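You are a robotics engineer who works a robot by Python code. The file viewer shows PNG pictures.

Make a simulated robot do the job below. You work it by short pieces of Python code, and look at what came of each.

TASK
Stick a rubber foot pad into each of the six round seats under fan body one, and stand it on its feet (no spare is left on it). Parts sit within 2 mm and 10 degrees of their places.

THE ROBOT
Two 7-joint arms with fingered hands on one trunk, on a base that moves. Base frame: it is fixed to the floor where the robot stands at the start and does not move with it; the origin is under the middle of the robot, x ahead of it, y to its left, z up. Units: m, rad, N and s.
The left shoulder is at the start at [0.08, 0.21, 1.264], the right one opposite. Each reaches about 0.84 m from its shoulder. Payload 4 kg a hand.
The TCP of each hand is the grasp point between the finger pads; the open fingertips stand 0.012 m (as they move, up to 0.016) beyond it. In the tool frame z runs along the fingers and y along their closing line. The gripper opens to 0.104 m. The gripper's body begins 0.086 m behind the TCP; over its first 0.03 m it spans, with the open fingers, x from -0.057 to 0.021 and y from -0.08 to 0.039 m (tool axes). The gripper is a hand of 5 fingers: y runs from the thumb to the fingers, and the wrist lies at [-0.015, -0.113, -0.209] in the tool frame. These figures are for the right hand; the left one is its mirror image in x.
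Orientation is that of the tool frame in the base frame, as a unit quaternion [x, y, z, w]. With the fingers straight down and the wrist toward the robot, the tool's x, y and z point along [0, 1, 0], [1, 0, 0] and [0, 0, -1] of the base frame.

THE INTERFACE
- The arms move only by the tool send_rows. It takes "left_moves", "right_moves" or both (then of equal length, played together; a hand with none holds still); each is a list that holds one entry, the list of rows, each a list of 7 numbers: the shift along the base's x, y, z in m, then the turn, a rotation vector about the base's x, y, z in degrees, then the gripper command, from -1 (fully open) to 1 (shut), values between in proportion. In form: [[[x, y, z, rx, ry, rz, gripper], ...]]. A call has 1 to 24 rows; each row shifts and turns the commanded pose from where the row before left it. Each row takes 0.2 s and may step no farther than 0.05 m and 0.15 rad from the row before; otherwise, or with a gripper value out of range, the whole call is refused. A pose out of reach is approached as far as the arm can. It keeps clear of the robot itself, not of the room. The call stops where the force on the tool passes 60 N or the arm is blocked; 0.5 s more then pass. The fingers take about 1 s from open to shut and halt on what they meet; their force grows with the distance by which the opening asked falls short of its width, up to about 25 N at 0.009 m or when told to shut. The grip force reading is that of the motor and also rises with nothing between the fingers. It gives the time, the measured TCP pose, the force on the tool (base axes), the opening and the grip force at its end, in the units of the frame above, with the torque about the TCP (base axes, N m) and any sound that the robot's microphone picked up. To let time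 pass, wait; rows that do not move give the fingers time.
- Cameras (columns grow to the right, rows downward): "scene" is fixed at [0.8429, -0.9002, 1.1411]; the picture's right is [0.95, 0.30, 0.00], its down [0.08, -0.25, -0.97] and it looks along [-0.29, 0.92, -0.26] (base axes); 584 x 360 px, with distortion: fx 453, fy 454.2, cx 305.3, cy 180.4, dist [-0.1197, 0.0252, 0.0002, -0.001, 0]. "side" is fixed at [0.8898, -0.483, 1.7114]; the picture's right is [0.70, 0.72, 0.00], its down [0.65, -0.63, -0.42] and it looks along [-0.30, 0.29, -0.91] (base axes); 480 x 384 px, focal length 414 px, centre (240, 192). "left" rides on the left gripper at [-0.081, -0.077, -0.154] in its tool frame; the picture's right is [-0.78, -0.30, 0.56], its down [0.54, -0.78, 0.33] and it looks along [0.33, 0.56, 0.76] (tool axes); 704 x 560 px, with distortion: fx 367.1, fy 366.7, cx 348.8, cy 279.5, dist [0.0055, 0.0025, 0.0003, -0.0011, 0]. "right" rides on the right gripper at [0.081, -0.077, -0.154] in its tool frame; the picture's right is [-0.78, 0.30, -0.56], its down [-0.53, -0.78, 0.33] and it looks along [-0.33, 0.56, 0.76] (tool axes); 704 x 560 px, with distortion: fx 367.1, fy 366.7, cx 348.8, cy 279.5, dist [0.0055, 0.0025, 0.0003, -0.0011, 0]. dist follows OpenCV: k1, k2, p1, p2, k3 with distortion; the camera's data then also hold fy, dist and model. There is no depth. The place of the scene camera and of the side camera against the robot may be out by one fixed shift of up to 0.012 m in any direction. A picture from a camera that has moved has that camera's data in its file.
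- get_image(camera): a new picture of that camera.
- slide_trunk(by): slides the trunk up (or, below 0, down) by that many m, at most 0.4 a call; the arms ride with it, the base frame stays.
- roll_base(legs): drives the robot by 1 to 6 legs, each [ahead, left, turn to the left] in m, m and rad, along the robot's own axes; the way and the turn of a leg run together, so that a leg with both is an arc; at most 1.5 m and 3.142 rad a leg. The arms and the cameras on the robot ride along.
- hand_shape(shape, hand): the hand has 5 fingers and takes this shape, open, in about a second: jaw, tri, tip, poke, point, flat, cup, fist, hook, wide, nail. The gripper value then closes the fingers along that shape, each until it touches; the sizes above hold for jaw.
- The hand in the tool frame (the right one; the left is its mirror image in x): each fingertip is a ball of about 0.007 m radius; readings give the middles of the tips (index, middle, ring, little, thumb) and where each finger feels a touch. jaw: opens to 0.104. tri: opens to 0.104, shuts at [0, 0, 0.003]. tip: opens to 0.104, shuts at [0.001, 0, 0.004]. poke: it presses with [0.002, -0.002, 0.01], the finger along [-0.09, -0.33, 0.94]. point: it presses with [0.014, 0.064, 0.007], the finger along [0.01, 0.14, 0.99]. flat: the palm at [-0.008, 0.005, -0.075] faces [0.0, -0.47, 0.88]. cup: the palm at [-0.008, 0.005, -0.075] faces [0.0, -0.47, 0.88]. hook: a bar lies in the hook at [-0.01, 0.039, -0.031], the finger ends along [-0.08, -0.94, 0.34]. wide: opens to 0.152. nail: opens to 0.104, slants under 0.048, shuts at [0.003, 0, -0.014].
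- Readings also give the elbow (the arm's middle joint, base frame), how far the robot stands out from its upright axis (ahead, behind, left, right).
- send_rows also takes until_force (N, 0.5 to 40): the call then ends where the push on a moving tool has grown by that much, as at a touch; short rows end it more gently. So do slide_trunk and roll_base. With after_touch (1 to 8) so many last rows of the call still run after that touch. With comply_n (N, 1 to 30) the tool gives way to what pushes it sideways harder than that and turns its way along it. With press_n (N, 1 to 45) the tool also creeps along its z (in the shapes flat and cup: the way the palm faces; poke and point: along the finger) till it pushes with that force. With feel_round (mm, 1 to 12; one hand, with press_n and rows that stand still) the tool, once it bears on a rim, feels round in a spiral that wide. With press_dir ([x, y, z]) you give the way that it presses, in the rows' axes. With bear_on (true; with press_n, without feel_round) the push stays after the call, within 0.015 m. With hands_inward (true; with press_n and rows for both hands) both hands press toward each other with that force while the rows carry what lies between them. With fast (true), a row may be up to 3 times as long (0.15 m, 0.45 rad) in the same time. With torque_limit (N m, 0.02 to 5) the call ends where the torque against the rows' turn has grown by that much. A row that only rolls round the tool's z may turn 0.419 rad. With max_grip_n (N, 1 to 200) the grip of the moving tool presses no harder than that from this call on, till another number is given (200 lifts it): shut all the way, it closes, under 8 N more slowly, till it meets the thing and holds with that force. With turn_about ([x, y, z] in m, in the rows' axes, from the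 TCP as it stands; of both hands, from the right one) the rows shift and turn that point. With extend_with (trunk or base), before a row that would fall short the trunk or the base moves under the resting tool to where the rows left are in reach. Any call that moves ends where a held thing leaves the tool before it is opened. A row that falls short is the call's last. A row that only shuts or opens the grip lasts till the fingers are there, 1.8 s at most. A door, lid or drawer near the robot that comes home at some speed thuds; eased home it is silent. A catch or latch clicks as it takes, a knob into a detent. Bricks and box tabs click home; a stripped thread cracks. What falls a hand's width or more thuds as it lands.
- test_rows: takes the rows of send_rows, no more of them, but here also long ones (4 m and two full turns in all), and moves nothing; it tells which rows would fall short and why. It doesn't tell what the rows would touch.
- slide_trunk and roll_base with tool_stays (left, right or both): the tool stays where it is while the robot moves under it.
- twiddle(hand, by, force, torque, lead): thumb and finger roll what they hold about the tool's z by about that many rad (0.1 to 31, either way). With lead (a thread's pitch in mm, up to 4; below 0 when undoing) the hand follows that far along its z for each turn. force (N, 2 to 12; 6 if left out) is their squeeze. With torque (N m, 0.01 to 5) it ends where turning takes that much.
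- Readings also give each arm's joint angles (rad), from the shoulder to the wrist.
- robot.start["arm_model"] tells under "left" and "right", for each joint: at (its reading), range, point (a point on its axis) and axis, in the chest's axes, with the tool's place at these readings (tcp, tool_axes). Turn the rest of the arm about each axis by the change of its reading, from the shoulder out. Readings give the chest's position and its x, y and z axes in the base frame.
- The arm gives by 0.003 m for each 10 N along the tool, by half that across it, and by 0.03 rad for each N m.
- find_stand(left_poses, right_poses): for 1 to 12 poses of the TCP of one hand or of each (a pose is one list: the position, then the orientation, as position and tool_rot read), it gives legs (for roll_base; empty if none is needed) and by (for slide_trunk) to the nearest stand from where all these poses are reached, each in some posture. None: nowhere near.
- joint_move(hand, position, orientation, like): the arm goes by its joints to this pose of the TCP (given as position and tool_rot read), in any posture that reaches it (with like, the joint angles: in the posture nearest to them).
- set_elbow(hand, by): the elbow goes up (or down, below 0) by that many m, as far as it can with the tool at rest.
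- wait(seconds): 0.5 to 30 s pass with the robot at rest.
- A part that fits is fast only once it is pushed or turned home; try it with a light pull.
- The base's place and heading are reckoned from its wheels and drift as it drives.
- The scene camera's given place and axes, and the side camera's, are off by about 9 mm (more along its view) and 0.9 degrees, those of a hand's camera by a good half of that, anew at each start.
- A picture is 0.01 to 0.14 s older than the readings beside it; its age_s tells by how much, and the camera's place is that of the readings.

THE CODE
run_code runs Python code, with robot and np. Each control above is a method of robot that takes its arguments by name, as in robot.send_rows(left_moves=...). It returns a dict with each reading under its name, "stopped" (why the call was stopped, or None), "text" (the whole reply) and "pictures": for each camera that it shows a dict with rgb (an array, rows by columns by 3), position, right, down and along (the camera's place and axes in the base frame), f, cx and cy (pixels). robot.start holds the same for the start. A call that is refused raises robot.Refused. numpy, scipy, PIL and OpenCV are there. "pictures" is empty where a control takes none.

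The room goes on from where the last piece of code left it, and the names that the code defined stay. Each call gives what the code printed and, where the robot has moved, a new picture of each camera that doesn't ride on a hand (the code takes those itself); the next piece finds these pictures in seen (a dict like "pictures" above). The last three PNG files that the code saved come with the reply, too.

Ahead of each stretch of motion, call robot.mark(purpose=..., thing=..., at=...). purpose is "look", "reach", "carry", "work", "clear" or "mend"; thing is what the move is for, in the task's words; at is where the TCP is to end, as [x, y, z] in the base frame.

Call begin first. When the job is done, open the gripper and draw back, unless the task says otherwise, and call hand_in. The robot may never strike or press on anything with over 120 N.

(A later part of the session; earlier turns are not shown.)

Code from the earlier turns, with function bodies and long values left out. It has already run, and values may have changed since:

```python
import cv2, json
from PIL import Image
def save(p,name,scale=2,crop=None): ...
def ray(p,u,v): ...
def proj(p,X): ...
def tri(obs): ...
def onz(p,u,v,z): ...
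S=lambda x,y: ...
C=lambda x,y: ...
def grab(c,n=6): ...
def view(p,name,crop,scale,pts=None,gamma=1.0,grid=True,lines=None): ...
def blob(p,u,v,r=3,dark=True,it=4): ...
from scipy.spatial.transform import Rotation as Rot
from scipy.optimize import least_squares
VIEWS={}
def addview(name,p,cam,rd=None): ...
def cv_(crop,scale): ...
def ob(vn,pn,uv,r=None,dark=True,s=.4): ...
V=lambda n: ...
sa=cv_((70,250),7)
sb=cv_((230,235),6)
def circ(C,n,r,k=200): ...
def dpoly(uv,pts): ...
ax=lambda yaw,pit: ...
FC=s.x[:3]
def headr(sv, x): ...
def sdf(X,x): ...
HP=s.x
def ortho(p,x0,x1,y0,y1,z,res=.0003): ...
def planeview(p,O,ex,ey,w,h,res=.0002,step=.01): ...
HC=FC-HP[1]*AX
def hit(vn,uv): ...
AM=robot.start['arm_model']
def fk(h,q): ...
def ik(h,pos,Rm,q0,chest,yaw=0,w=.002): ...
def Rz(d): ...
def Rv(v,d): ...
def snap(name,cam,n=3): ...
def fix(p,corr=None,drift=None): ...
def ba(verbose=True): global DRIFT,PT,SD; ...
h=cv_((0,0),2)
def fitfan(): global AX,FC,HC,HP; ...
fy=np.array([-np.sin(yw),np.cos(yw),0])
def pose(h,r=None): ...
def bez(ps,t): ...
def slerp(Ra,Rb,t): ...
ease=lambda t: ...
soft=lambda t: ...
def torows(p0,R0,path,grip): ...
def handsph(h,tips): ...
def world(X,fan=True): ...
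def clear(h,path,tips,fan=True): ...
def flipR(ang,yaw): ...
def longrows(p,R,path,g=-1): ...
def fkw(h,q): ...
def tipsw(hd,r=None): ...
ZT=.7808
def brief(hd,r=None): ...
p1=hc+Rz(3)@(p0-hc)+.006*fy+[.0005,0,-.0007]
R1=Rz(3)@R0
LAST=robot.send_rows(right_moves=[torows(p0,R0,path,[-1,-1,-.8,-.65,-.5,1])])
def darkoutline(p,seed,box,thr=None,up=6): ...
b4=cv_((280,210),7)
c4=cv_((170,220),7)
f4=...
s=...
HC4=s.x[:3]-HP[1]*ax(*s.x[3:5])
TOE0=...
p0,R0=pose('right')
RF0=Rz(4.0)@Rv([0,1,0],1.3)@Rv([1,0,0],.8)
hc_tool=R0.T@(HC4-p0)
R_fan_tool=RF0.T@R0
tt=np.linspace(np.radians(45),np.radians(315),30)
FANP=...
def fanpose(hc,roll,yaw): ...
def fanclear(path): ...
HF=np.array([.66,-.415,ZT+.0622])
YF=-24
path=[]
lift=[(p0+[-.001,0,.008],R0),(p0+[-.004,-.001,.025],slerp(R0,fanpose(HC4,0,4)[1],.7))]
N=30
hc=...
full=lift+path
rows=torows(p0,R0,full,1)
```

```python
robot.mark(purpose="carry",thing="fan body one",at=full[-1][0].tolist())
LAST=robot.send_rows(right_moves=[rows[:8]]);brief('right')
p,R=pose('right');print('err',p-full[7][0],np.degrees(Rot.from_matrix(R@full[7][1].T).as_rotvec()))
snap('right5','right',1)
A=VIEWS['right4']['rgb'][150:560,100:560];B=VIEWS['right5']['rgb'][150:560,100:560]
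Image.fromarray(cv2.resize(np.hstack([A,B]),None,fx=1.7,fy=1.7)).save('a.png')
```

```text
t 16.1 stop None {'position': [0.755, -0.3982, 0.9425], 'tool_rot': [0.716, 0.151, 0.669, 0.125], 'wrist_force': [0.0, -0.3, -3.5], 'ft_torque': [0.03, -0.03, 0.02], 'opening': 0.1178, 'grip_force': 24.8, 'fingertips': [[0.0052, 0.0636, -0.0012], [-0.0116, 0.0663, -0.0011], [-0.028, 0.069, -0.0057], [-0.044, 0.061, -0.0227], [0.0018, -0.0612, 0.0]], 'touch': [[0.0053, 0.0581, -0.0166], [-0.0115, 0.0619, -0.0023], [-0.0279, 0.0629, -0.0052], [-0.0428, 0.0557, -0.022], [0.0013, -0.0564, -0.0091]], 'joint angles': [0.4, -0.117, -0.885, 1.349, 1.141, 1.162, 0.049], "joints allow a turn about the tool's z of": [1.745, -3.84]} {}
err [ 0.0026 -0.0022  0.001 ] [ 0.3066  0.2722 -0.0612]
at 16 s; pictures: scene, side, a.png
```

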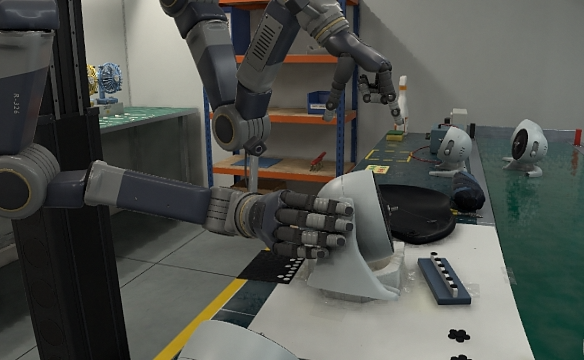

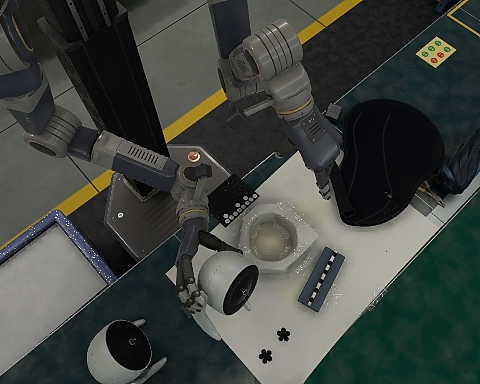

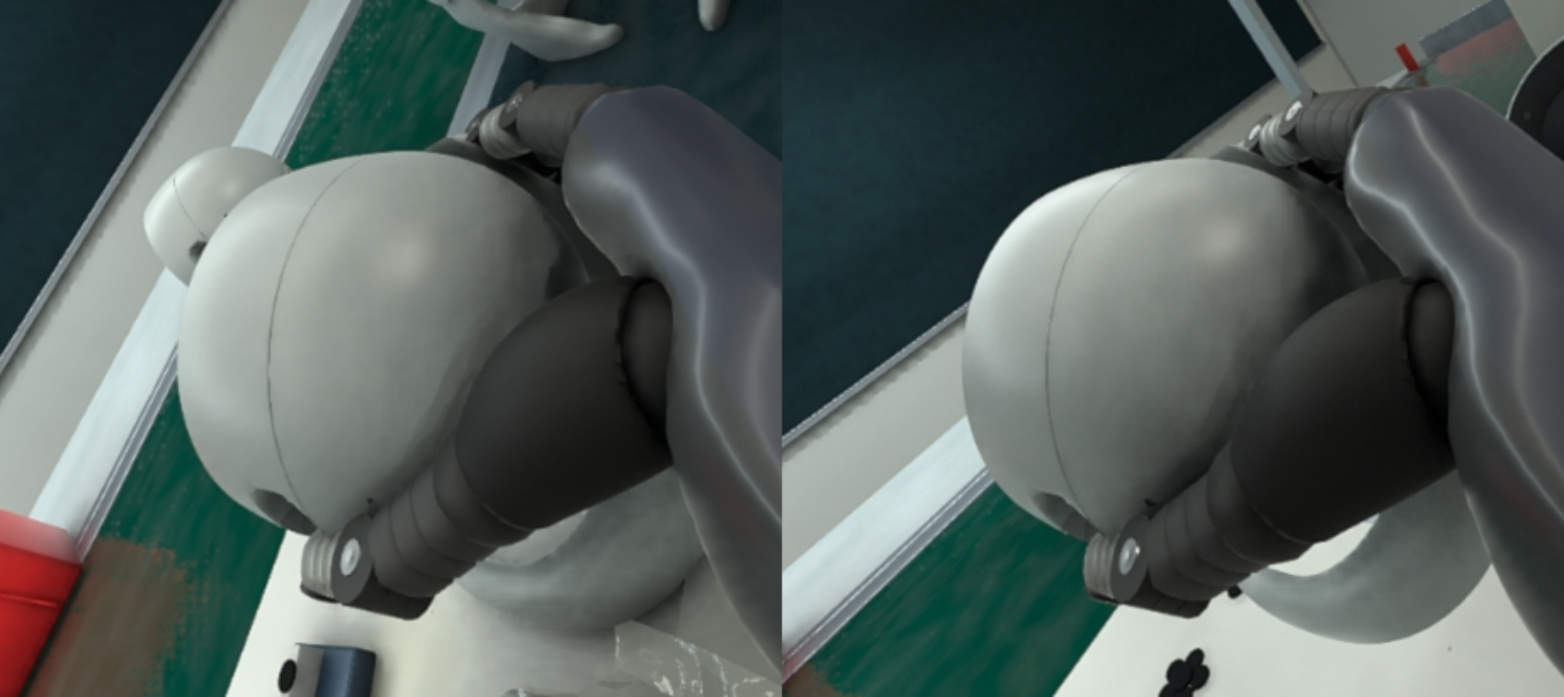

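```python
LAST=robot.send_rows(right_moves=[rows[8:]]);brief('right')
p,R=pose('right');print('err',p-full[-1][0],np.degrees(Rot.from_matrix(R@full[-1][1].T).as_rotvec()))
snap('right6','right',1);snap('scene6','scene',4);snap('side6','side',4);snap('left6','left',2)
view(V('side6'),'a.png',(140,195,260,310),10);view(V('scene6'),'b.png',(170,200,350,350),7,gamma=.8);view(VIEWS['left6'],'c.png',(0,0,704,560),1.5)
```

```text
t 17.7 stop stopped in row 6 (right hand): the held thing left the tool; the commanded pose is now the measured one {'position': [0.7335, -0.4039, 0.9643], 'tool_rot': [0.67, 0.302, 0.588, 0.338], 'wrist_force': [0.0, -0.2, -0.4], 'ft_torque': [-0.03, -0.03, 0.02], 'opening': 0.0531, 'grip_force': 0.1, 'fingertips': [[0.0054, 0.0347, 0.0035], [-0.0114, 0.0363, 0.004], [-0.0265, 0.0605, -0.0006], [-0.043, 0.0567, -0.019], [0.0001, -0.0287, 0.0031]], 'joint angles': [0.379, -0.202, -0.721, 1.34, 0.705, 1.178, -0.178], "joints allow a turn about the tool's z of": [2.618, -3.142]} {}
err [0.0734 0.0083 0.1036] [117.9714 -30.22    10.8163]
at 18 s; pictures: scene, side, a.png, b.png, c.png
```

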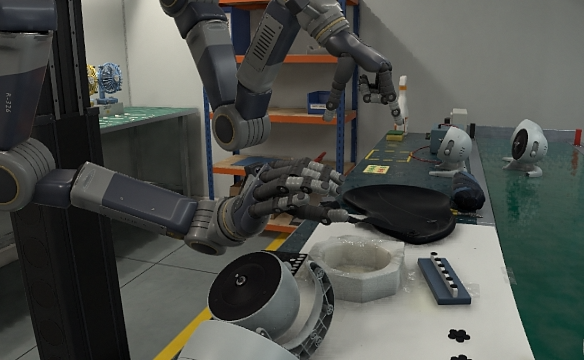

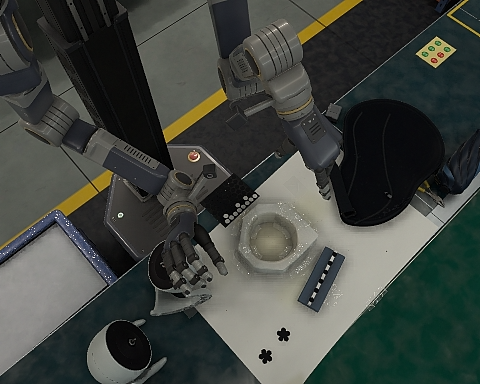

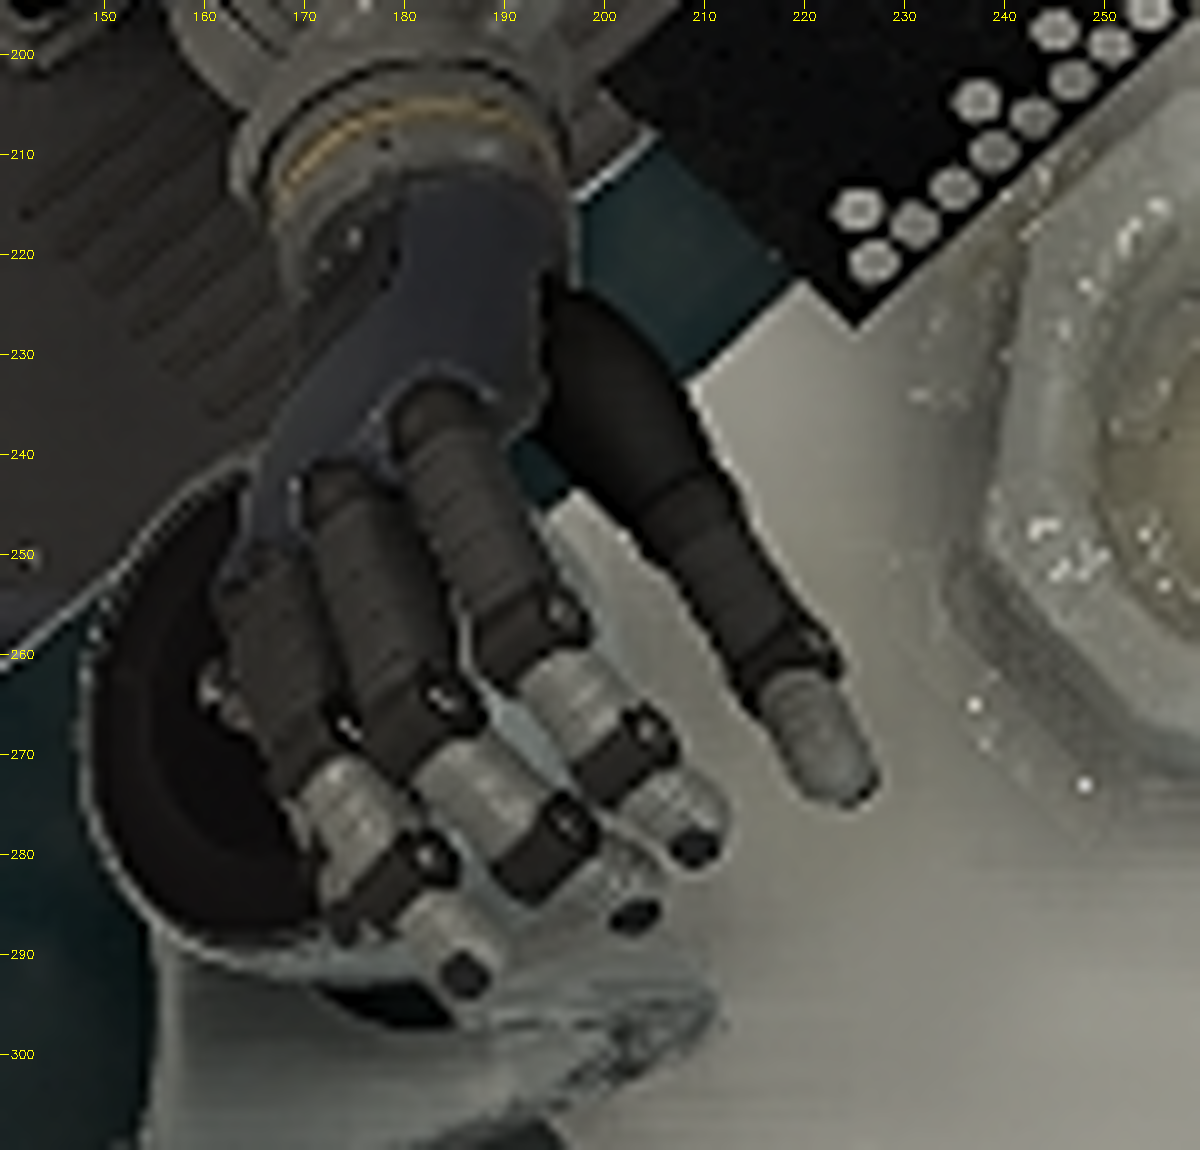

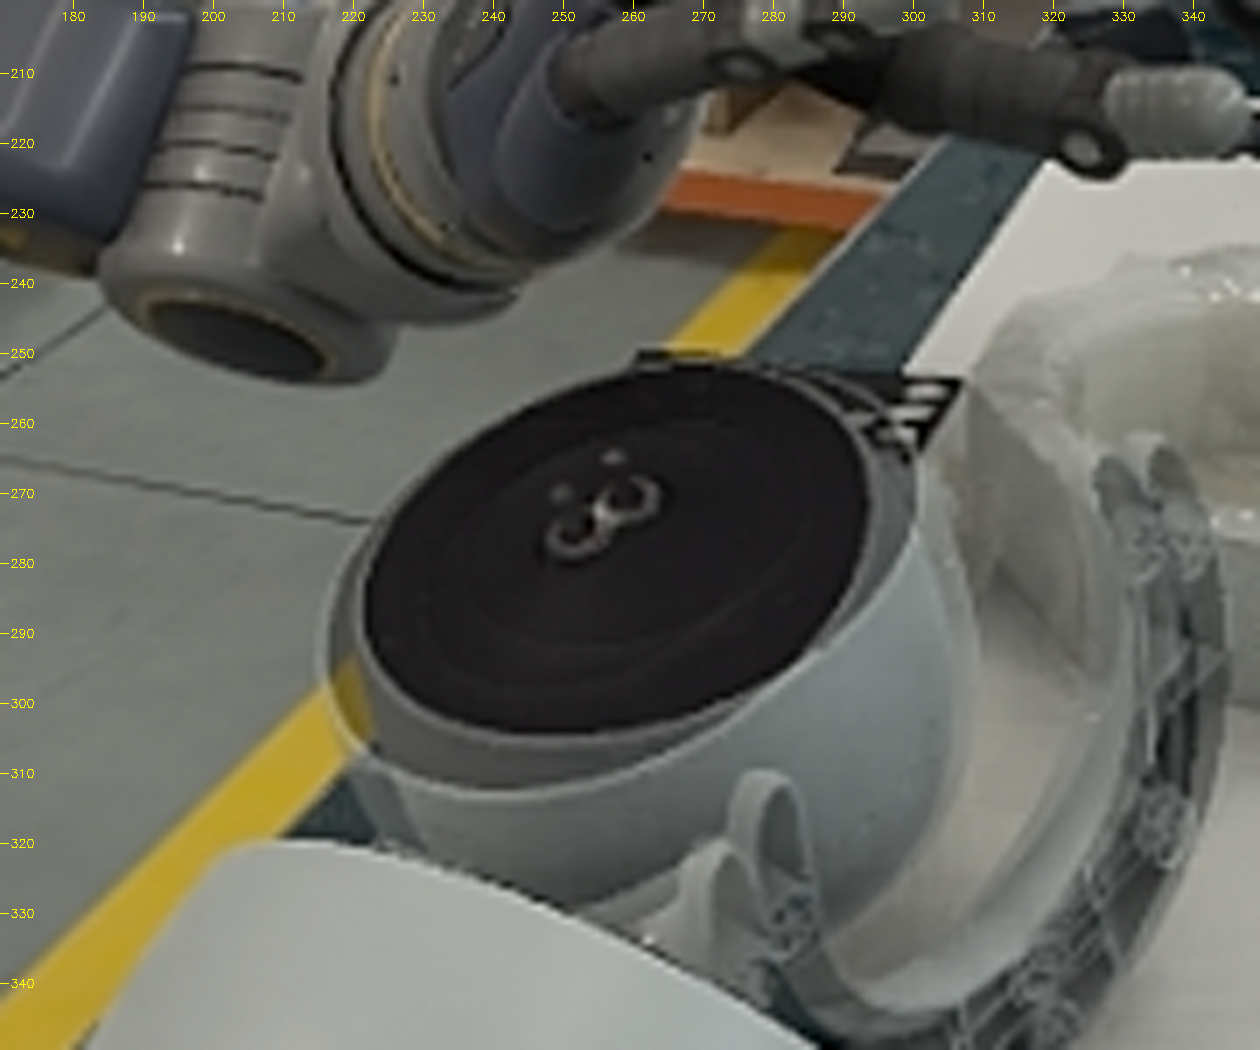

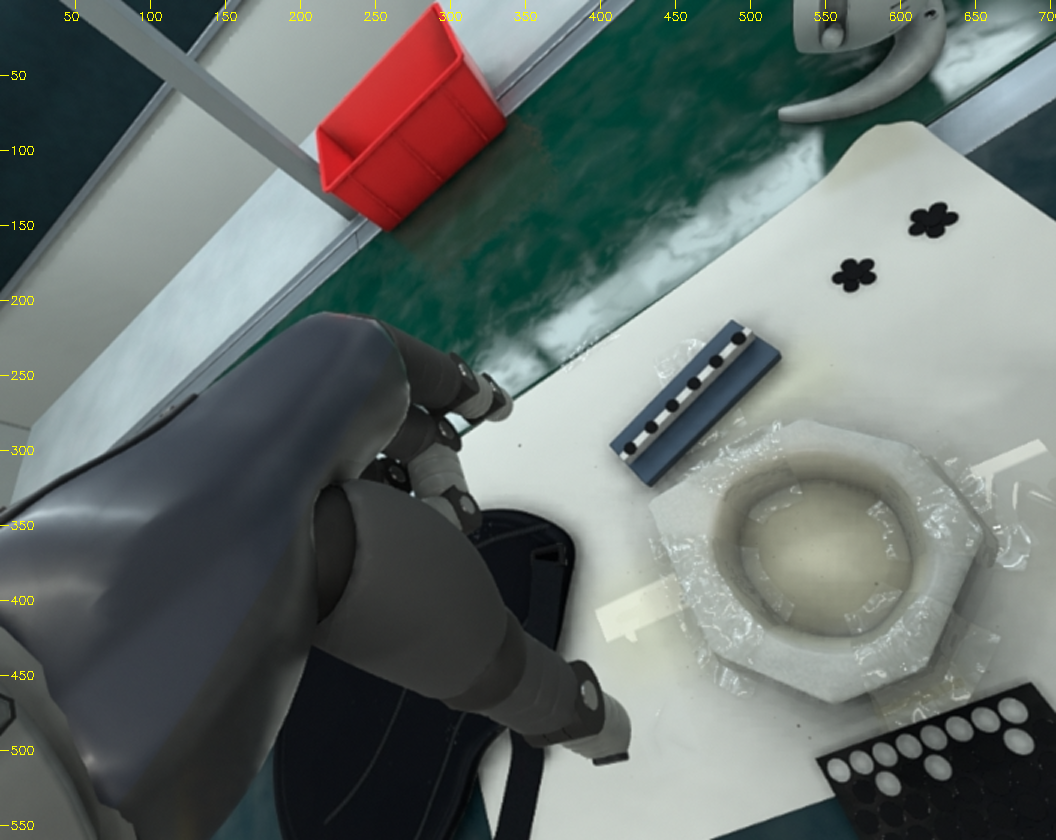

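```python
print(LAST['text'])
ims=[robot.get_image(camera='scene') for i in range(3)]
print([r['clock'] for r in ims if 'clock' in r],[np.abs(ims[i]['pictures']['scene']['rgb'][240:360,200:350].astype(float)-ims[i+1]['pictures']['scene']['rgb'][240:360,200:350]).mean() for i in range(2)])
snap('scene7','scene',1);snap('side7','side',1);snap('right7','right',1)
view(V('side7'),'a.png',(120,200,260,340),8);view(V('scene7'),'b.png',(190,230,380,360),7,gamma=.8);view(VIEWS['right7'],'c.png',(0,0,704,560),1.5)
```

```text
clock: 17.7
left_position: [0.7288, -0.1759, 1.0333]
left_tool_rot: [0.711, 0.703, 0.0, -0.001]
left_wrist_force: [0.2, 0.8, 0.0]
left_ft_torque: [0.02, -0.02, 0.0]
left_opening: 0.1016
left_grip_force: 0.1
left_shape: nail
left_fingertips: [[-0.0004, 0.0566, 0.0031], [0.009, -0.0043, -0.047], [0.0245, -0.0085, -0.0559], [0.0373, -0.0091, -0.0621], [-0.0004, -0.0596, 0.0024]]
left_joint angles: [-0.353, 0.546, -0.099, 1.923, -0.225, -1.869, 0.319]
left_elbow: [0.4632, -0.0721, 0.995]
right_position: [0.7335, -0.4039, 0.9643]
right_tool_rot: [0.67, 0.302, 0.588, 0.338]
right_wrist_force: [0.0, -0.2, -0.4]
right_ft_torque: [-0.03, -0.03, 0.02]
right_opening: 0.0531
right_grip_force: 0.1
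right_shape: wide
right_fingertips: [[0.0054, 0.0347, 0.0035], [-0.0114, 0.0363, 0.004], [-0.0265, 0.0605, -0.0006], [-0.043, 0.0567, -0.019], [0.0001, -0.0287, 0.0031]]
right_joint angles: [0.379, -0.202, -0.721, 1.34, 0.705, 1.178, -0.178]
right_elbow: [0.2574, -0.4307, 0.9693]
right joints allow a turn about the tool's z of: [2.618, -3.142]
trunk travel left (down, up): [-0.639, 0.201]
robot x, y, heading: [0.2521, -0.2347, -0.012]
stands out: [0.542, 0.27, 0.293, 0.294]
chest position: [0.253, -0.2354, 1.2637]
chest axes: [[0.9999, -0.0101, -0.0019], [0.0101, 0.9999, 0.0001], [0.0019, -0.0001, 1.0]]
stopped in row 6 (right hand): the held thing left the tool; the commanded pose is now the measured one
[] [np.float64(0.8213148148148148), np.float64(0.826462962962963)]
at 20 s; pictures: a.png, b.png, c.png
```

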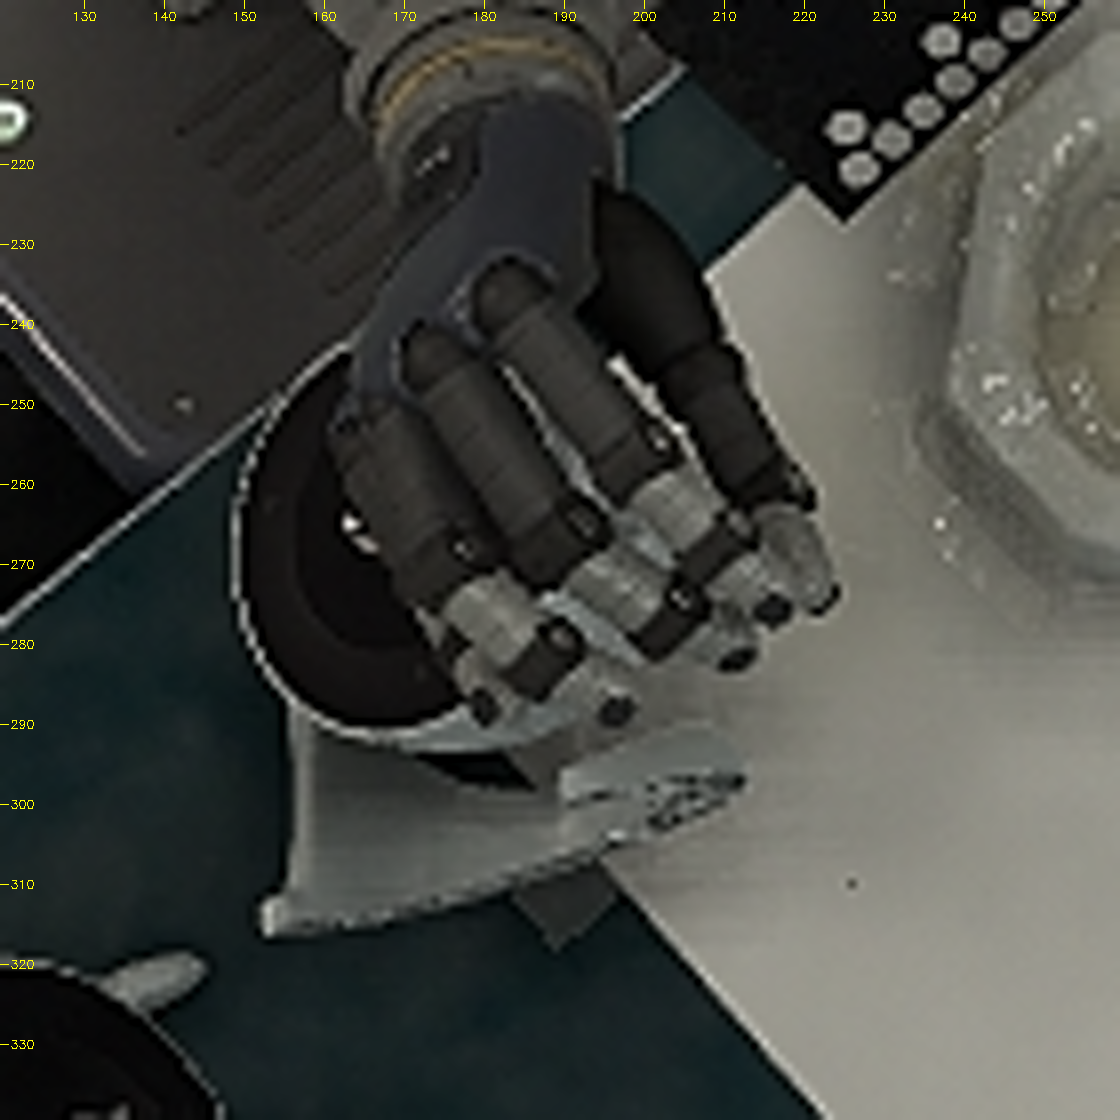

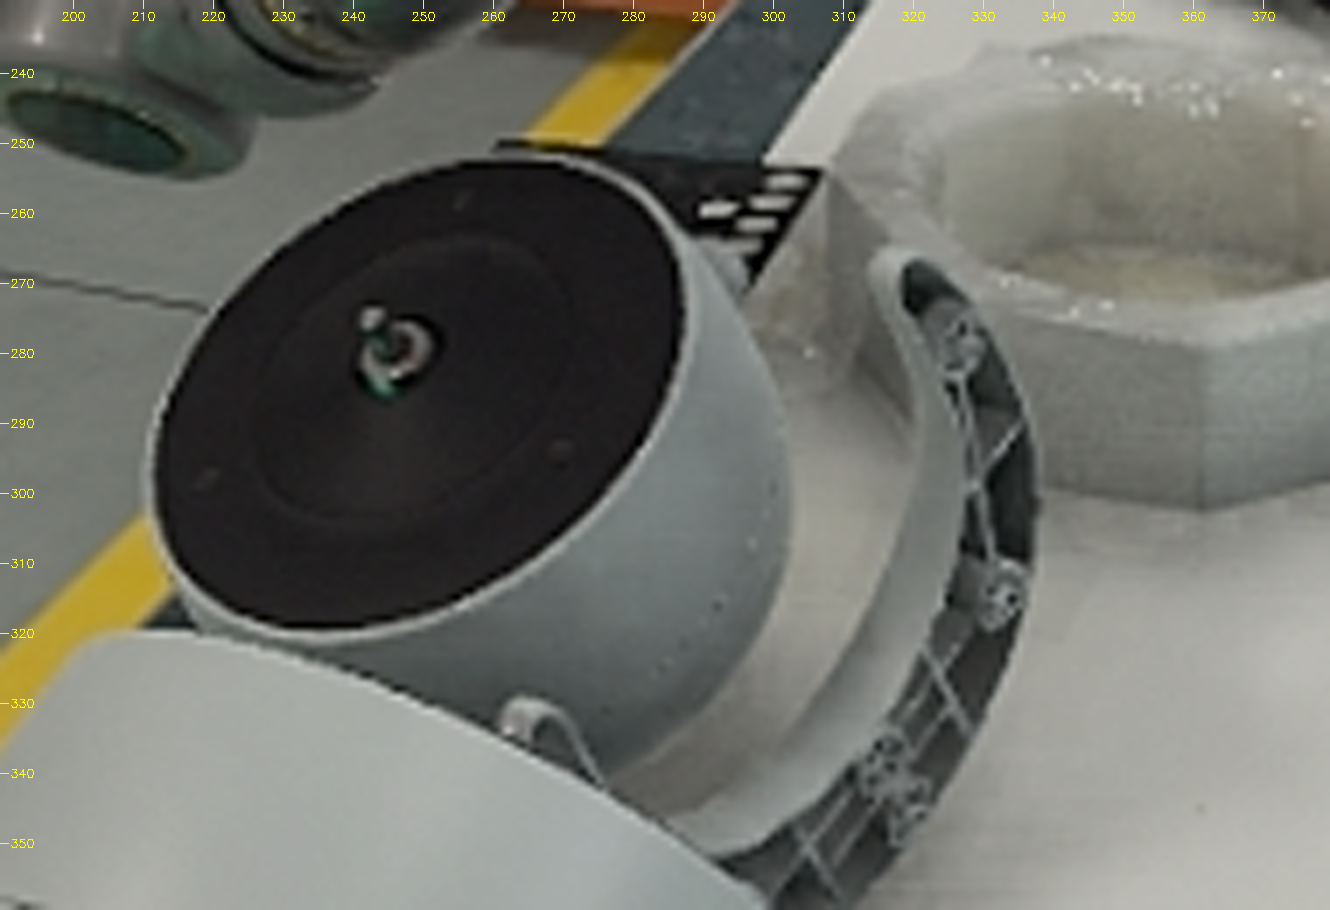

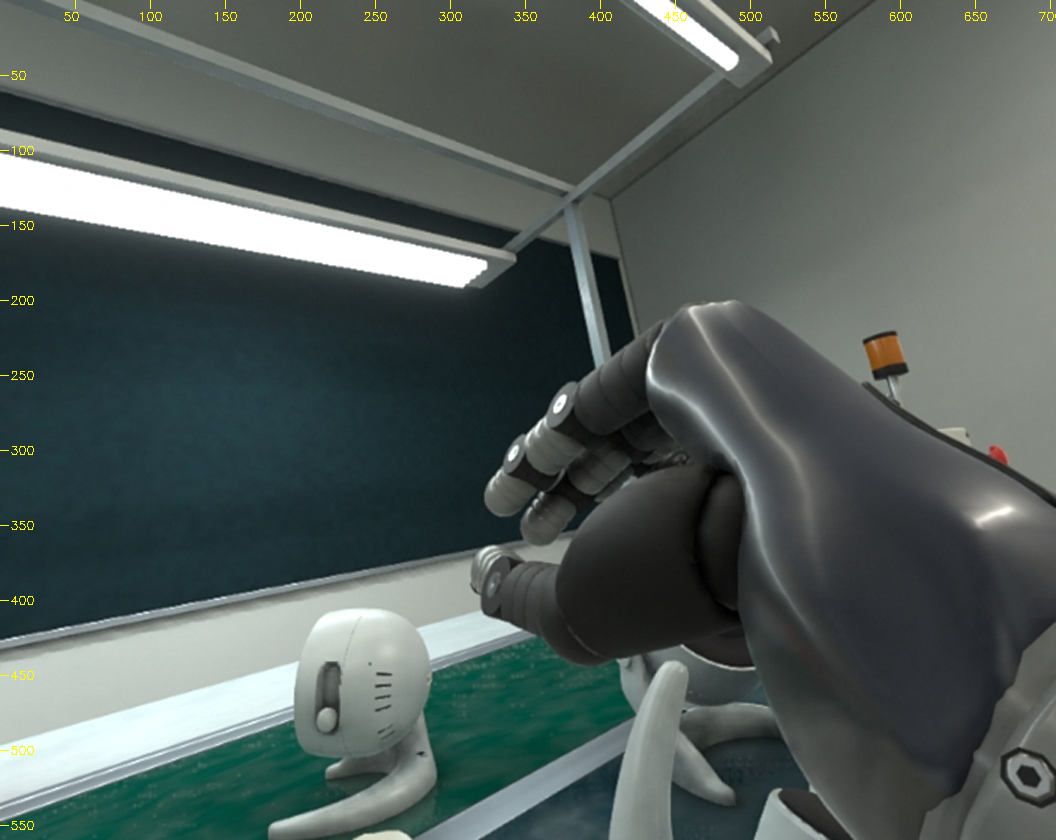

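```python
snap('scene7','scene',4);snap('side7','side',4)
s7=cv_((190,230),7);d7=cv_((120,200),8)
o_=darkoutline(VIEWS['scene7'],(250,300),(200,245,295,325),thr=70)
o_=o_[~((o_[:,1]<254)|((o_[:,0]>283)&(o_[:,1]<268))|(o_[:,1]>317)&(o_[:,0]<222))][::25]
f7={'scene7':o_,'side7':[d7(*q) for q in [(345,356),(290,400),(255,465),(241,540),(255,620),(295,690),(360,727),(420,724),(450,708)]]}
s=least_squares(lambda x:np.concatenate([dpoly(proj(V(v),circ(x[:3],ax(x[3],x[4]),.0503)),f7[v]) for v in f7]),[.63,-.48,.865,-1.8,1.0],x_scale=.01);print(s.x,np.degrees(s.x[3:5]),np.abs(s.fun).max())
FC7=s.x[:3];AX7=ax(*s.x[3:5]);HC7=FC7-HP[1]*AX7;print('HC7',HC7,'shaft',tri([(V('scene7'),*s7(372,318)),(V('side7'),*d7(350,522))]))
TR=tri([(V('scene7'),*s7(524,712)),(V('side7'),*d7(274,918))]);TL=tri([(V('scene7'),*s7(897,259)),(V('side7'),*d7(568,792))]);print(TR,TL,np.linalg.norm(TR[0]-TL[0]))
Rf0=Rz(4.2);toF0=lambda X:(np.array(X)-HC)@Rf0
A=np.array([[0,0,0],toF0(FC),toF0(TOE0[0]),toF0(TOE0[1])]);B=np.array([HC7,FC7,TR[0],TL[0]]);print(A)
rr,e=Rot.align_vectors(B-B.mean(0),A-A.mean(0));RF7=rr.as_matrix();OF7=B.mean(0)-RF7@A.mean(0);print(RF7,OF7,e)
print('touches in fan frame',(np.array(VIEWS['right4']['rd']['right_touch'])-hc_tool)@R_fan_tool.T)
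print('tips in fan frame',(np.array(VIEWS['right4']['rd']['right_fingertips'])-hc_tool)@R_fan_tool.T)
Image.fromarray(planeview(V('scene7'),OF7+RF7@[0,0,-.086],-RF7[:,1],RF7[:,0],.08,.08,res=.00018)).save('a.png')
```

```text
[ 0.6362 -0.4476  0.8628 -2.0228  1.0423] [-115.8991   59.7177] 1.543109958594541
HC7 [ 0.6433 -0.4329  0.8346] shaft (array([ 0.6317, -0.4551,  0.8775]), [0.0003, 0.0003])
(array([ 0.6889, -0.5312,  0.859 ]), [0.0, 0.0]) (array([ 0.726 , -0.4609,  0.9042]), [0.0003, 0.0003]) 0.09144116742252095
[[ 0.      0.      0.    ]
 [ 0.0301  0.0001  0.0125]
 [ 0.0594 -0.0456 -0.0829]
 [ 0.0596  0.0445 -0.0825]]
[[-0.1643  0.4003 -0.9015]
 [-0.4646  0.7748  0.4287]
 [ 0.8701  0.4893  0.0587]] [ 0.6453 -0.4343  0.8351] 0.009899951769420337
touches in fan frame [[-0.0029 -0.0622 -0.0009]
 [-0.0013 -0.0638 -0.0189]
 [-0.0042 -0.0637 -0.0348]
 [-0.0244 -0.0561 -0.0478]
 [-0.0133  0.052   0.0047]]
tips in fan frame [[ 0.0003 -0.0663 -0.0016]
 [ 0.0004 -0.0687 -0.0184]
 [-0.0046 -0.0695 -0.0357]
 [-0.0215 -0.0627 -0.0498]
 [-0.0058  0.0574  0.0044]]
at 20 s; pictures: a.png
```

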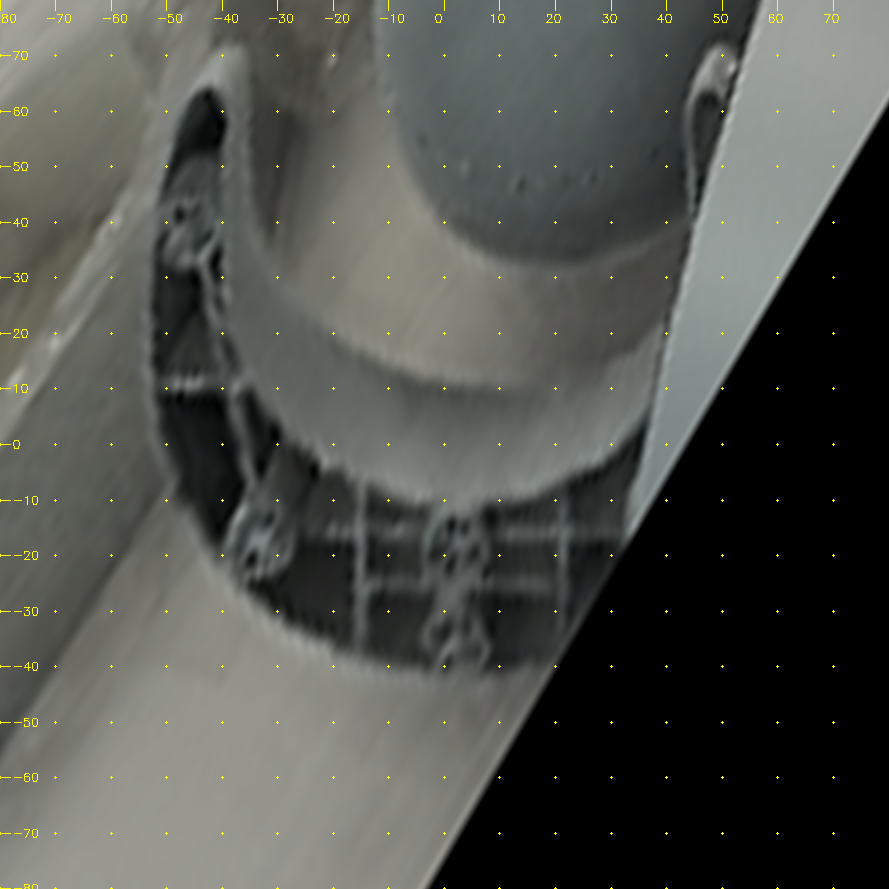

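```python
# neighbouring fan
o1=darkoutline(VIEWS['side0'],(118,335),(100,315,160,375),thr=60)[::20]
o2=darkoutline(VIEWS['right1'],(360,325),(325,272,435,358),thr=70)[::30]
f2={'side0':o1,'right1':o2}
s=least_squares(lambda x:np.concatenate([dpoly(proj(V(v),circ(x[:3],ax(x[3],x[4]),x[5])),f2[v]) for v in f2]),[.69,-.62,.88,1.6,.45,.05],x_scale=.01,loss='soft_l1');print(s.x,np.degrees(s.x[3:5]),np.median(np.abs(s.fun)))
FC2=s.x[:3];AX2=ax(*s.x[3:5]);HC2=FC2-.0326*AX2
T2=[tri([(V('side0'),*sa(524,492)),(V('right1'),*h(582,692))]),tri([(V('side0'),*sa(671,757)),(V('right1'),*h(653,582))])];print(T2)
def headsdf(X,fc,axv):
    Rm,s0,Lb,Rf=HP;q=X-fc;sv=-(q@axv);rr=np.linalg.norm(q+np.outer(sv,axv),axis=1)
    d=np.where(sv>s0,(np.hypot(rr/Rm,(sv-s0)/Lb)-1)*Rm,rr-Rm)
    return np.where((sv<0)&(d>0),np.hypot(d,sv),np.maximum(d,-sv))
def seg(X,a_,b_):
    a_=np.array(a_);b_=np.array(b_);t=np.clip((X-a_)@(b_-a_)/((b_-a_)@(b_-a_)),0,1);return np.linalg.norm(X-a_-np.outer(t,b_-a_),axis=1)
CURFAN=(FC7,AX7)
def world(X,fan=True):
    d={}
    d['bench']=np.where(X[:,0]>.552,X[:,2]-ZT,np.hypot(.552-X[:,0],np.maximum(X[:,2]-ZT,0)))
    cyl=lambda cx,cy,r,z:np.hypot(np.maximum(np.hypot(X[:,0]-cx,X[:,1]-cy)-r,0),np.maximum(X[:,2]-z,0))
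    d['nest']=cyl(.729,-.236,.083,.821);d['sheet']=cyl(.585,-.233,.075,ZT+.002)
    d['fan2']=headsdf(X,FC2,AX2)
    d['fan2feet']=np.minimum(seg(X,T2[0][0],T2[0][0]+[-.008,-.06,.005]),seg(X,T2[1][0],T2[1][0]+[.012,-.07,.02]))-.007
    if fan:d['head']=headsdf(X,*CURFAN)
    return d
ch=np.array(LAST['chest position']);q0=np.array(LAST['right_joint angles'])
RT_F=np.array([[0,0,-1],[0,-1,0],[-1,0,0.]]).T   # tool axes in the fan frame
GF=np.array([.008,-.059,-.050])
RG1=RF7@RT_F;PG1=OF7+RF7@GF;print(PG1)
tips30=[[.006,.022,.004],[-.011,.022,.004],[-.027,.022,0],[-.042,.024,-.013],[0,-.022,.003]]
print(clear('right',[(PG1-d_*RG1[:,2],RG1) for d_ in np.linspace(0,.12,7)],tips30))
rng=np.random.default_rng(0);sols=[]
rg=np.array(AM['right']['range'])
for i in range(60):
    q,e,pts=ik('right',PG1-.09*RG1[:,2],RG1,rng.uniform(rg[:,0],rg[:,1])*.8,ch,-.01,w=.0005)
    if e<.001 and pts[3][1]<-.36:sols.append((q,pts[3]))
sols.sort(key=lambda s:(np.sign(s[0][5]),s[1][2]))
for q,el in sols:print(q.round(2),el.round(3))
```

```text
[ 0.7045 -0.5881  0.8877  1.411   0.7958  0.0535] [80.8416 45.5932] 2.4952285854708176
[(array([ 0.6653, -0.5576,  0.7844]), [0.0013, 0.0013]), (array([ 0.7544, -0.5731,  0.7844]), [0.0007, 0.0007])]
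[ 0.6655 -0.5051  0.8103]
{'bench': (0.0079, 0, 5), 'nest': (0.1665, 0, 29), 'sheet': (0.1903, 0, 29), 'fan2': (-0.0059, 1, 0), 'fan2feet': (0.0216, 0, 4), 'head': (0.0014, 0, 28)}
[-0.46  0.51  1.02  1.71 -0.62 -1.98  1.26] [ 0.445 -0.37   0.997]
[-0.46  0.51  1.02  1.71 -0.62 -1.98  1.26] [ 0.445 -0.37   0.997]
[-0.46  0.51  1.02  1.71 -0.62 -1.98  1.26] [ 0.445 -0.37   0.997]
[-0.46  0.51  1.02  1.71 -0.62 -1.98  1.26] [ 0.445 -0.37   0.997]
[-0.46  0.51  1.02  1.71 -0.62 -1.98  1.26] [ 0.445 -0.37   0.997]
[-0.46  0.51  1.02  1.71 -0.62 -1.98  1.26] [ 0.445 -0.37   0.997]
[ 1.21  0.69 -1.31  1.71  0.62 -1.98  2.22] [ 0.375 -0.628  1.03 ]
[ 1.21  0.69 -1.31  1.71  0.62 -1.98  2.22] [ 0.375 -0.628  1.03 ]
[ 1.21  0.69 -1.31  1.71  0.62 -1.98  2.22] [ 0.375 -0.629  1.03 ]
[ 1.21  0.69 -1.31  1.71  0.62 -1.98  2.22] [ 0.375 -0.629  1.03 ]
[ 1.21  0.69 -1.31  1.71  0.62 -1.98  2.22] [ 0.375 -0.629  1.03 ]
[ 1.21  0.69 -1.31  1.71  0.62 -1.98  2.22] [ 0.375 -0.629  1.03 ]
[ 1.21  0.69 -1.31  1.71  0.62 -1.98  2.22] [ 0.375 -0.629  1.03 ]
[ 1.21  0.69 -1.31  1.71  0.62 -1.98  2.22] [ 0.375 -0.629  1.03 ]
[ 1.21  0.69 -1.31  1.71  0.62 -1.98  2.22] [ 0.375 -0.629  1.03 ]
[ 1.23  1.21 -1.78  1.71  1.15 -1.57  2.55] [ 0.402 -0.719  1.162]
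[ 1.19  1.34 -1.89  1.71  1.27 -1.44  2.6 ] [ 0.417 -0.726  1.202]
[ 0.85  1.85 -2.45  1.71  1.82 -0.83  2.62] [ 0.504 -0.669  1.362]
[ 0.83  1.87 -2.48  1.71  1.84 -0.81  2.61] [ 0.507 -0.664  1.367]
[-0.46  0.51  1.02  1.71  2.52  1.98 -1.88] [ 0.445 -0.37   0.997]
[-0.46  0.51  1.02  1.71  2.52  1.98 -1.88] [ 0.445 -0.37   0.997]
[-0.46  0.51  1.02  1.71  2.52  1.98 -1.88] [ 0.445 -0.37   0.997]
[-0.46  0.51  1.02  1.71  2.52  1.98 -1.88] [ 0.445 -0.37   0.997]
[ 1.21  0.69 -1.31  1.71 -2.52  1.98 -0.92] [ 0.375 -0.629  1.03 ]
[ 1.21  0.69 -1.31  1.71 -2.52  1.98 -0.92] [ 0.375 -0.629  1.03 ]
[ 1.22  1.26 -1.82  1.71 -1.94  1.53 -0.57] [ 0.407 -0.722  1.177]
[ 1.09  1.56 -2.09  1.71 -1.67  1.21 -0.49] [ 0.448 -0.721  1.272]
[ 1.07  1.61 -2.13  1.71 -1.63  1.16 -0.49] [ 0.455 -0.717  1.285]
[ 1.01  1.68 -2.22  1.71 -1.55  1.06 -0.49] [ 0.469 -0.707  1.31 ]
[ 1.    1.7  -2.23  1.71 -1.53  1.05 -0.49] [ 0.472 -0.705  1.314]
[ 0.93  1.78 -2.34  1.71 -1.43  0.93 -0.5 ] [ 0.489 -0.688  1.341]
[ 0.87  1.83 -2.42  1.71 -1.35  0.86 -0.52] [ 0.5   -0.675  1.356]
[-0.18  1.9   2.54  1.71  0.95  0.59 -2.1 ] [ 0.601 -0.388  1.376]
at 20 s; pictures: none, as the robot has not moved
```

```python
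f2={'side0':[sa(*q) for q in [(360,497),(300,515),(262,565),(254,640),(285,730),(350,800),(450,840),(530,820),(567,740),(555,660),(505,580),(430,515)]],
'right1':[h(*q) for q in [(790,558),(720,575),(675,615),(666,655),(690,693),(740,703),(810,682),(848,640),(853,605),(830,570)]],
'right2':[h(*q) for q in [(805,132),(750,155),(717,215),(715,290),(745,355),(860,150),(905,215),(913,290),(893,350)]]}
s=least_squares(lambda x:np.concatenate([dpoly(proj(V(v),circ(x[:3],ax(x[3],x[4]),x[5])),f2[v]) for v in f2]),[.70,-.62,.88,1.4,.5,.05],x_scale=.01,loss='soft_l1');print(s.x,np.degrees(s.x[3:5]),np.median(np.abs(s.fun)))
FC2=s.x[:3];AX2=ax(*s.x[3:5]);HC2=FC2-.0326*AX2
print(clear('right',[(PG1-d_*RG1[:,2],RG1) for d_ in np.linspace(0,.12,7)],tips30))
def g1pose(hc,Rf): return np.array(hc)+Rf@GF,Rf@RT_F
RINV=lambda yaw:Rz(yaw)@np.diag([-1.,1,-1])   # feet up, toes toward the robot
HF=np.array([.69,-.40,ZT+.0625])
def seq(yinv=10,yup=-20):
    out=[]
    for t in np.linspace(0,1,8): out.append(g1pose(OF7+(HF-OF7)*t+[0,0,.02*np.sin(np.pi*t)],slerp(RF7,RINV(yinv),t)))
    HU=np.array([.68,-.39,ZT+.086])
    for t in np.linspace(0,1,9)[1:]: out.append(g1pose(HF+(HU-HF)*t+[0,0,.06*np.sin(np.pi*t)],Rz(yinv+(yup-yinv)*t)@Rv([1,0,0],-180*t)@RINV(0)))
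    return out
for dz in (0,.08):
  for seed in ([-.46,.51,1.02,1.71,2.52,1.98,-1.88],[1.21,.69,-1.31,1.71,-2.52,1.98,-.92],[-.46,.51,1.02,1.71,-.62,-1.98,1.26]):
    q,e,pts=ik('right',PG1-.09*RG1[:,2],RG1,np.array(seed),ch+[0,0,dz],-.01);print('dz',dz,'pre',q.round(2),round(e,4),pts[3].round(2))
    for i,(p,R) in enumerate(seq()):
        q,e,pts=ik('right',p,R,q,ch+[0,0,dz],-.01)
        if i in(0,3,7,11,15):print('   ',i,q.round(2),round(e,4),pts[3].round(2))
```

```text
[ 0.7034 -0.5977  0.8859  1.4156  0.5556  0.0506] [81.1092 31.8329] 0.37794570377434306
{'bench': (0.0079, 0, 5), 'nest': (0.1665, 0, 29), 'sheet': (0.1903, 0, 29), 'fan2': (-0.0011, 1, 0), 'fan2feet': (0.0216, 0, 4), 'head': (0.0014, 0, 28)}
dz 0 pre [-0.46  0.51  1.02  1.71  2.52  1.98 -1.88] 0.0 [ 0.45 -0.37  1.  ]
    0 [-0.65  0.4   1.1   1.54  2.64  1.78 -1.63] 0.0 [ 0.41 -0.37  0.98]
    3 [-1.76  0.5   2.11  1.94  2.63  1.02 -1.56] 0.0 [ 0.28 -0.3   1.01]
    7 [-1.84  0.71  2.54  1.46  2.62 -0.66 -1.55] 0.0092 [ 0.26 -0.25  1.05]
    11 [-1.83  0.74  2.51  1.36  2.31 -1.43 -2.91] 0.0 [ 0.26 -0.24  1.05]
    15 [-1.84  0.66  2.3   1.67  0.82 -0.73 -2.97] 0.1028 [ 0.27 -0.26  1.03]
dz 0 pre [ 1.21  0.69 -1.31  1.71 -2.52  1.98 -0.92] 0.0 [ 0.37 -0.63  1.03]
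    0 [ 1.13  0.58 -1.4   1.54 -2.63  1.77 -0.86] 0.0 [ 0.38 -0.6   1.01]
    3 [ 0.97  1.28 -2.32  1.94 -2.83  1.31  0.39] 0.0002 [ 0.48 -0.7   1.19]
    7 [ 0.15  1.09 -2.54  1.49 -2.83  1.98  1.19] 0.068 [ 0.6  -0.5   1.14]
    11 [-0.12  1.55 -2.54  1.82 -2.83  1.98 -0.5 ] 0.1587 [ 0.63 -0.42  1.27]
    15 [-0.51  0.96 -2.54  1.1  -2.83  1.85 -2.  ] 0.1062 [ 0.56 -0.33  1.11]
dz 0 pre [-0.47  0.51  1.02  1.71 -0.63 -1.98  1.26] 0.0 [ 0.45 -0.37  1.  ]
    0 [-0.65  0.4   1.1   1.54 -0.5  -1.78  1.51] 0.0 [ 0.41 -0.37  0.98]
    3 [-0.96 -0.26  0.76  1.94 -0.3  -1.31  2.28] 0.0 [ 0.26 -0.51  0.98]
    7 [ 0.41 -0.49 -0.41  1.81 -1.57 -0.42  2.97] 0.0612 [ 0.18 -0.39  1.01]
    11 [-1.42 -0.32  0.46  1.36 -2.25 -1.46  2.32] 0.0 [ 0.3  -0.56  0.99]
    15 [-1.21 -0.34  0.34  1.28 -2.24 -0.77  0.97] 0.0 [ 0.28 -0.55  0.99]
dz 0.08 pre [-0.54  0.38  1.11  1.55  2.65  1.76 -1.76] 0.0 [ 0.41 -0.38  1.06]
    0 [-0.64  0.34  1.12  1.31  2.7   1.53 -1.56] 0.0 [ 0.39 -0.38  1.06]
    3 [-1.74  0.52  2.24  1.7   2.64  0.74 -1.56] 0.0 [ 0.29 -0.29  1.09]
    7 [-1.81  0.53  2.53  1.11  2.73 -0.86 -1.6 ] 0.0 [ 0.28 -0.29  1.09]
    11 [-1.57  0.61  2.5   0.95  2.18 -1.68 -2.97] 0.0 [ 0.32 -0.26  1.11]
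    15 [-1.84  0.51  2.17  1.37  0.87 -0.45 -2.97] 0.119 [ 0.27 -0.3   1.09]
dz 0.08 pre [ 1.28  0.59 -1.44  1.55 -2.63  1.75 -0.98] 0.0 [ 0.36 -0.61  1.09]
    0 [ 1.11  0.51 -1.46  1.31 -2.69  1.53 -0.9 ] 0.0 [ 0.37 -0.58  1.08]
    3 [ 0.72  1.25 -2.54  1.7  -2.83  1.15  0.68] 0.0046 [ 0.54 -0.65  1.27]
    7 [-0.1   0.71 -2.54  0.86 -2.83  1.94  1.3 ] 0.0568 [ 0.54 -0.44  1.13]
    11 [-0.77  0.47 -2.54  0.06 -2.83  1.98 -0.27] 0.0891 [ 0.45 -0.35  1.08]
    15 [-0.95  0.37 -2.54  0.06 -2.83  1.51 -1.86] 0.0707 [ 0.41 -0.35  1.07]
dz 0.08 pre [-0.54  0.38  1.11  1.55 -0.49 -1.76  1.38] 0.0 [ 0.41 -0.38  1.06]
    0 [-0.64  0.34  1.12  1.31 -0.44 -1.53  1.59] 0.0 [ 0.39 -0.38  1.06]
    3 [-0.92 -0.29  0.66  1.7  -0.36 -1.08  2.44] 0.0 [ 0.26 -0.52  1.06]
    7 [ 0.57 -0.45 -0.44  1.63 -1.57 -0.29  2.97] 0.0861 [ 0.2  -0.37  1.08]
    11 [-1.84 -0.22  0.77  0.95 -2.18 -1.68  2.48] 0.0 [ 0.34 -0.53  1.05]
    15 [-1.73 -0.2   0.7   0.82 -2.25 -1.01  1.17] 0.0 [ 0.33 -0.52  1.05]
at 20 s; pictures: none, as the robot has not moved
```

```python
def tool(X,rd,hd='right'):
    p,R=pose(hd,rd);return (np.array(X)-p)@R
rd4=VIEWS['right4']['rd'];r4=cv_((100,150),2.6)
for n,obs in dict(iPIP=[(V('scene4'),*b4(370,517)),(V('side4'),*c4(220,581)),(V('right4'),*r4(788,157))],iDIP=[(V('scene4'),*b4(517,576)),(V('side4'),*c4(271,660))],mPIP=[(V('scene4'),*b4(322,658)),(V('side4'),*c4(181,614))],iMCP=[(V('scene4'),*b4(165,420)),(V('side4'),*c4(185,422))],tIP=[(V('side4'),*c4(540,298)),(V('right4'),*r4(536,852))]).items():
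    X,e=tri(obs);print(n,tool(X,rd4),e)
view(V('scene7'),'a.png',(190,140,370,260),7,gamma=.7);view(V('right7'),'b.png',(280,180,560,460),4,gamma=.6)
view(V('right2'),'c.png',(270,180,400,420),5,gamma=.8)
```

```text
iPIP [ 0.0173  0.0571 -0.0422] [0.0004, 0.0002, 0.0005]
iDIP [ 0.0147  0.0641 -0.0175] [0.0004, 0.0004]
mPIP [-0.0012  0.071  -0.0468] [0.0002, 0.0002]
iMCP [ 0.0133  0.03   -0.0794] [0.0007, 0.0007]
tIP [ 0.0095 -0.0606 -0.0224] [0.0, 0.0]
at 20 s; pictures: a.png, b.png, c.png
```

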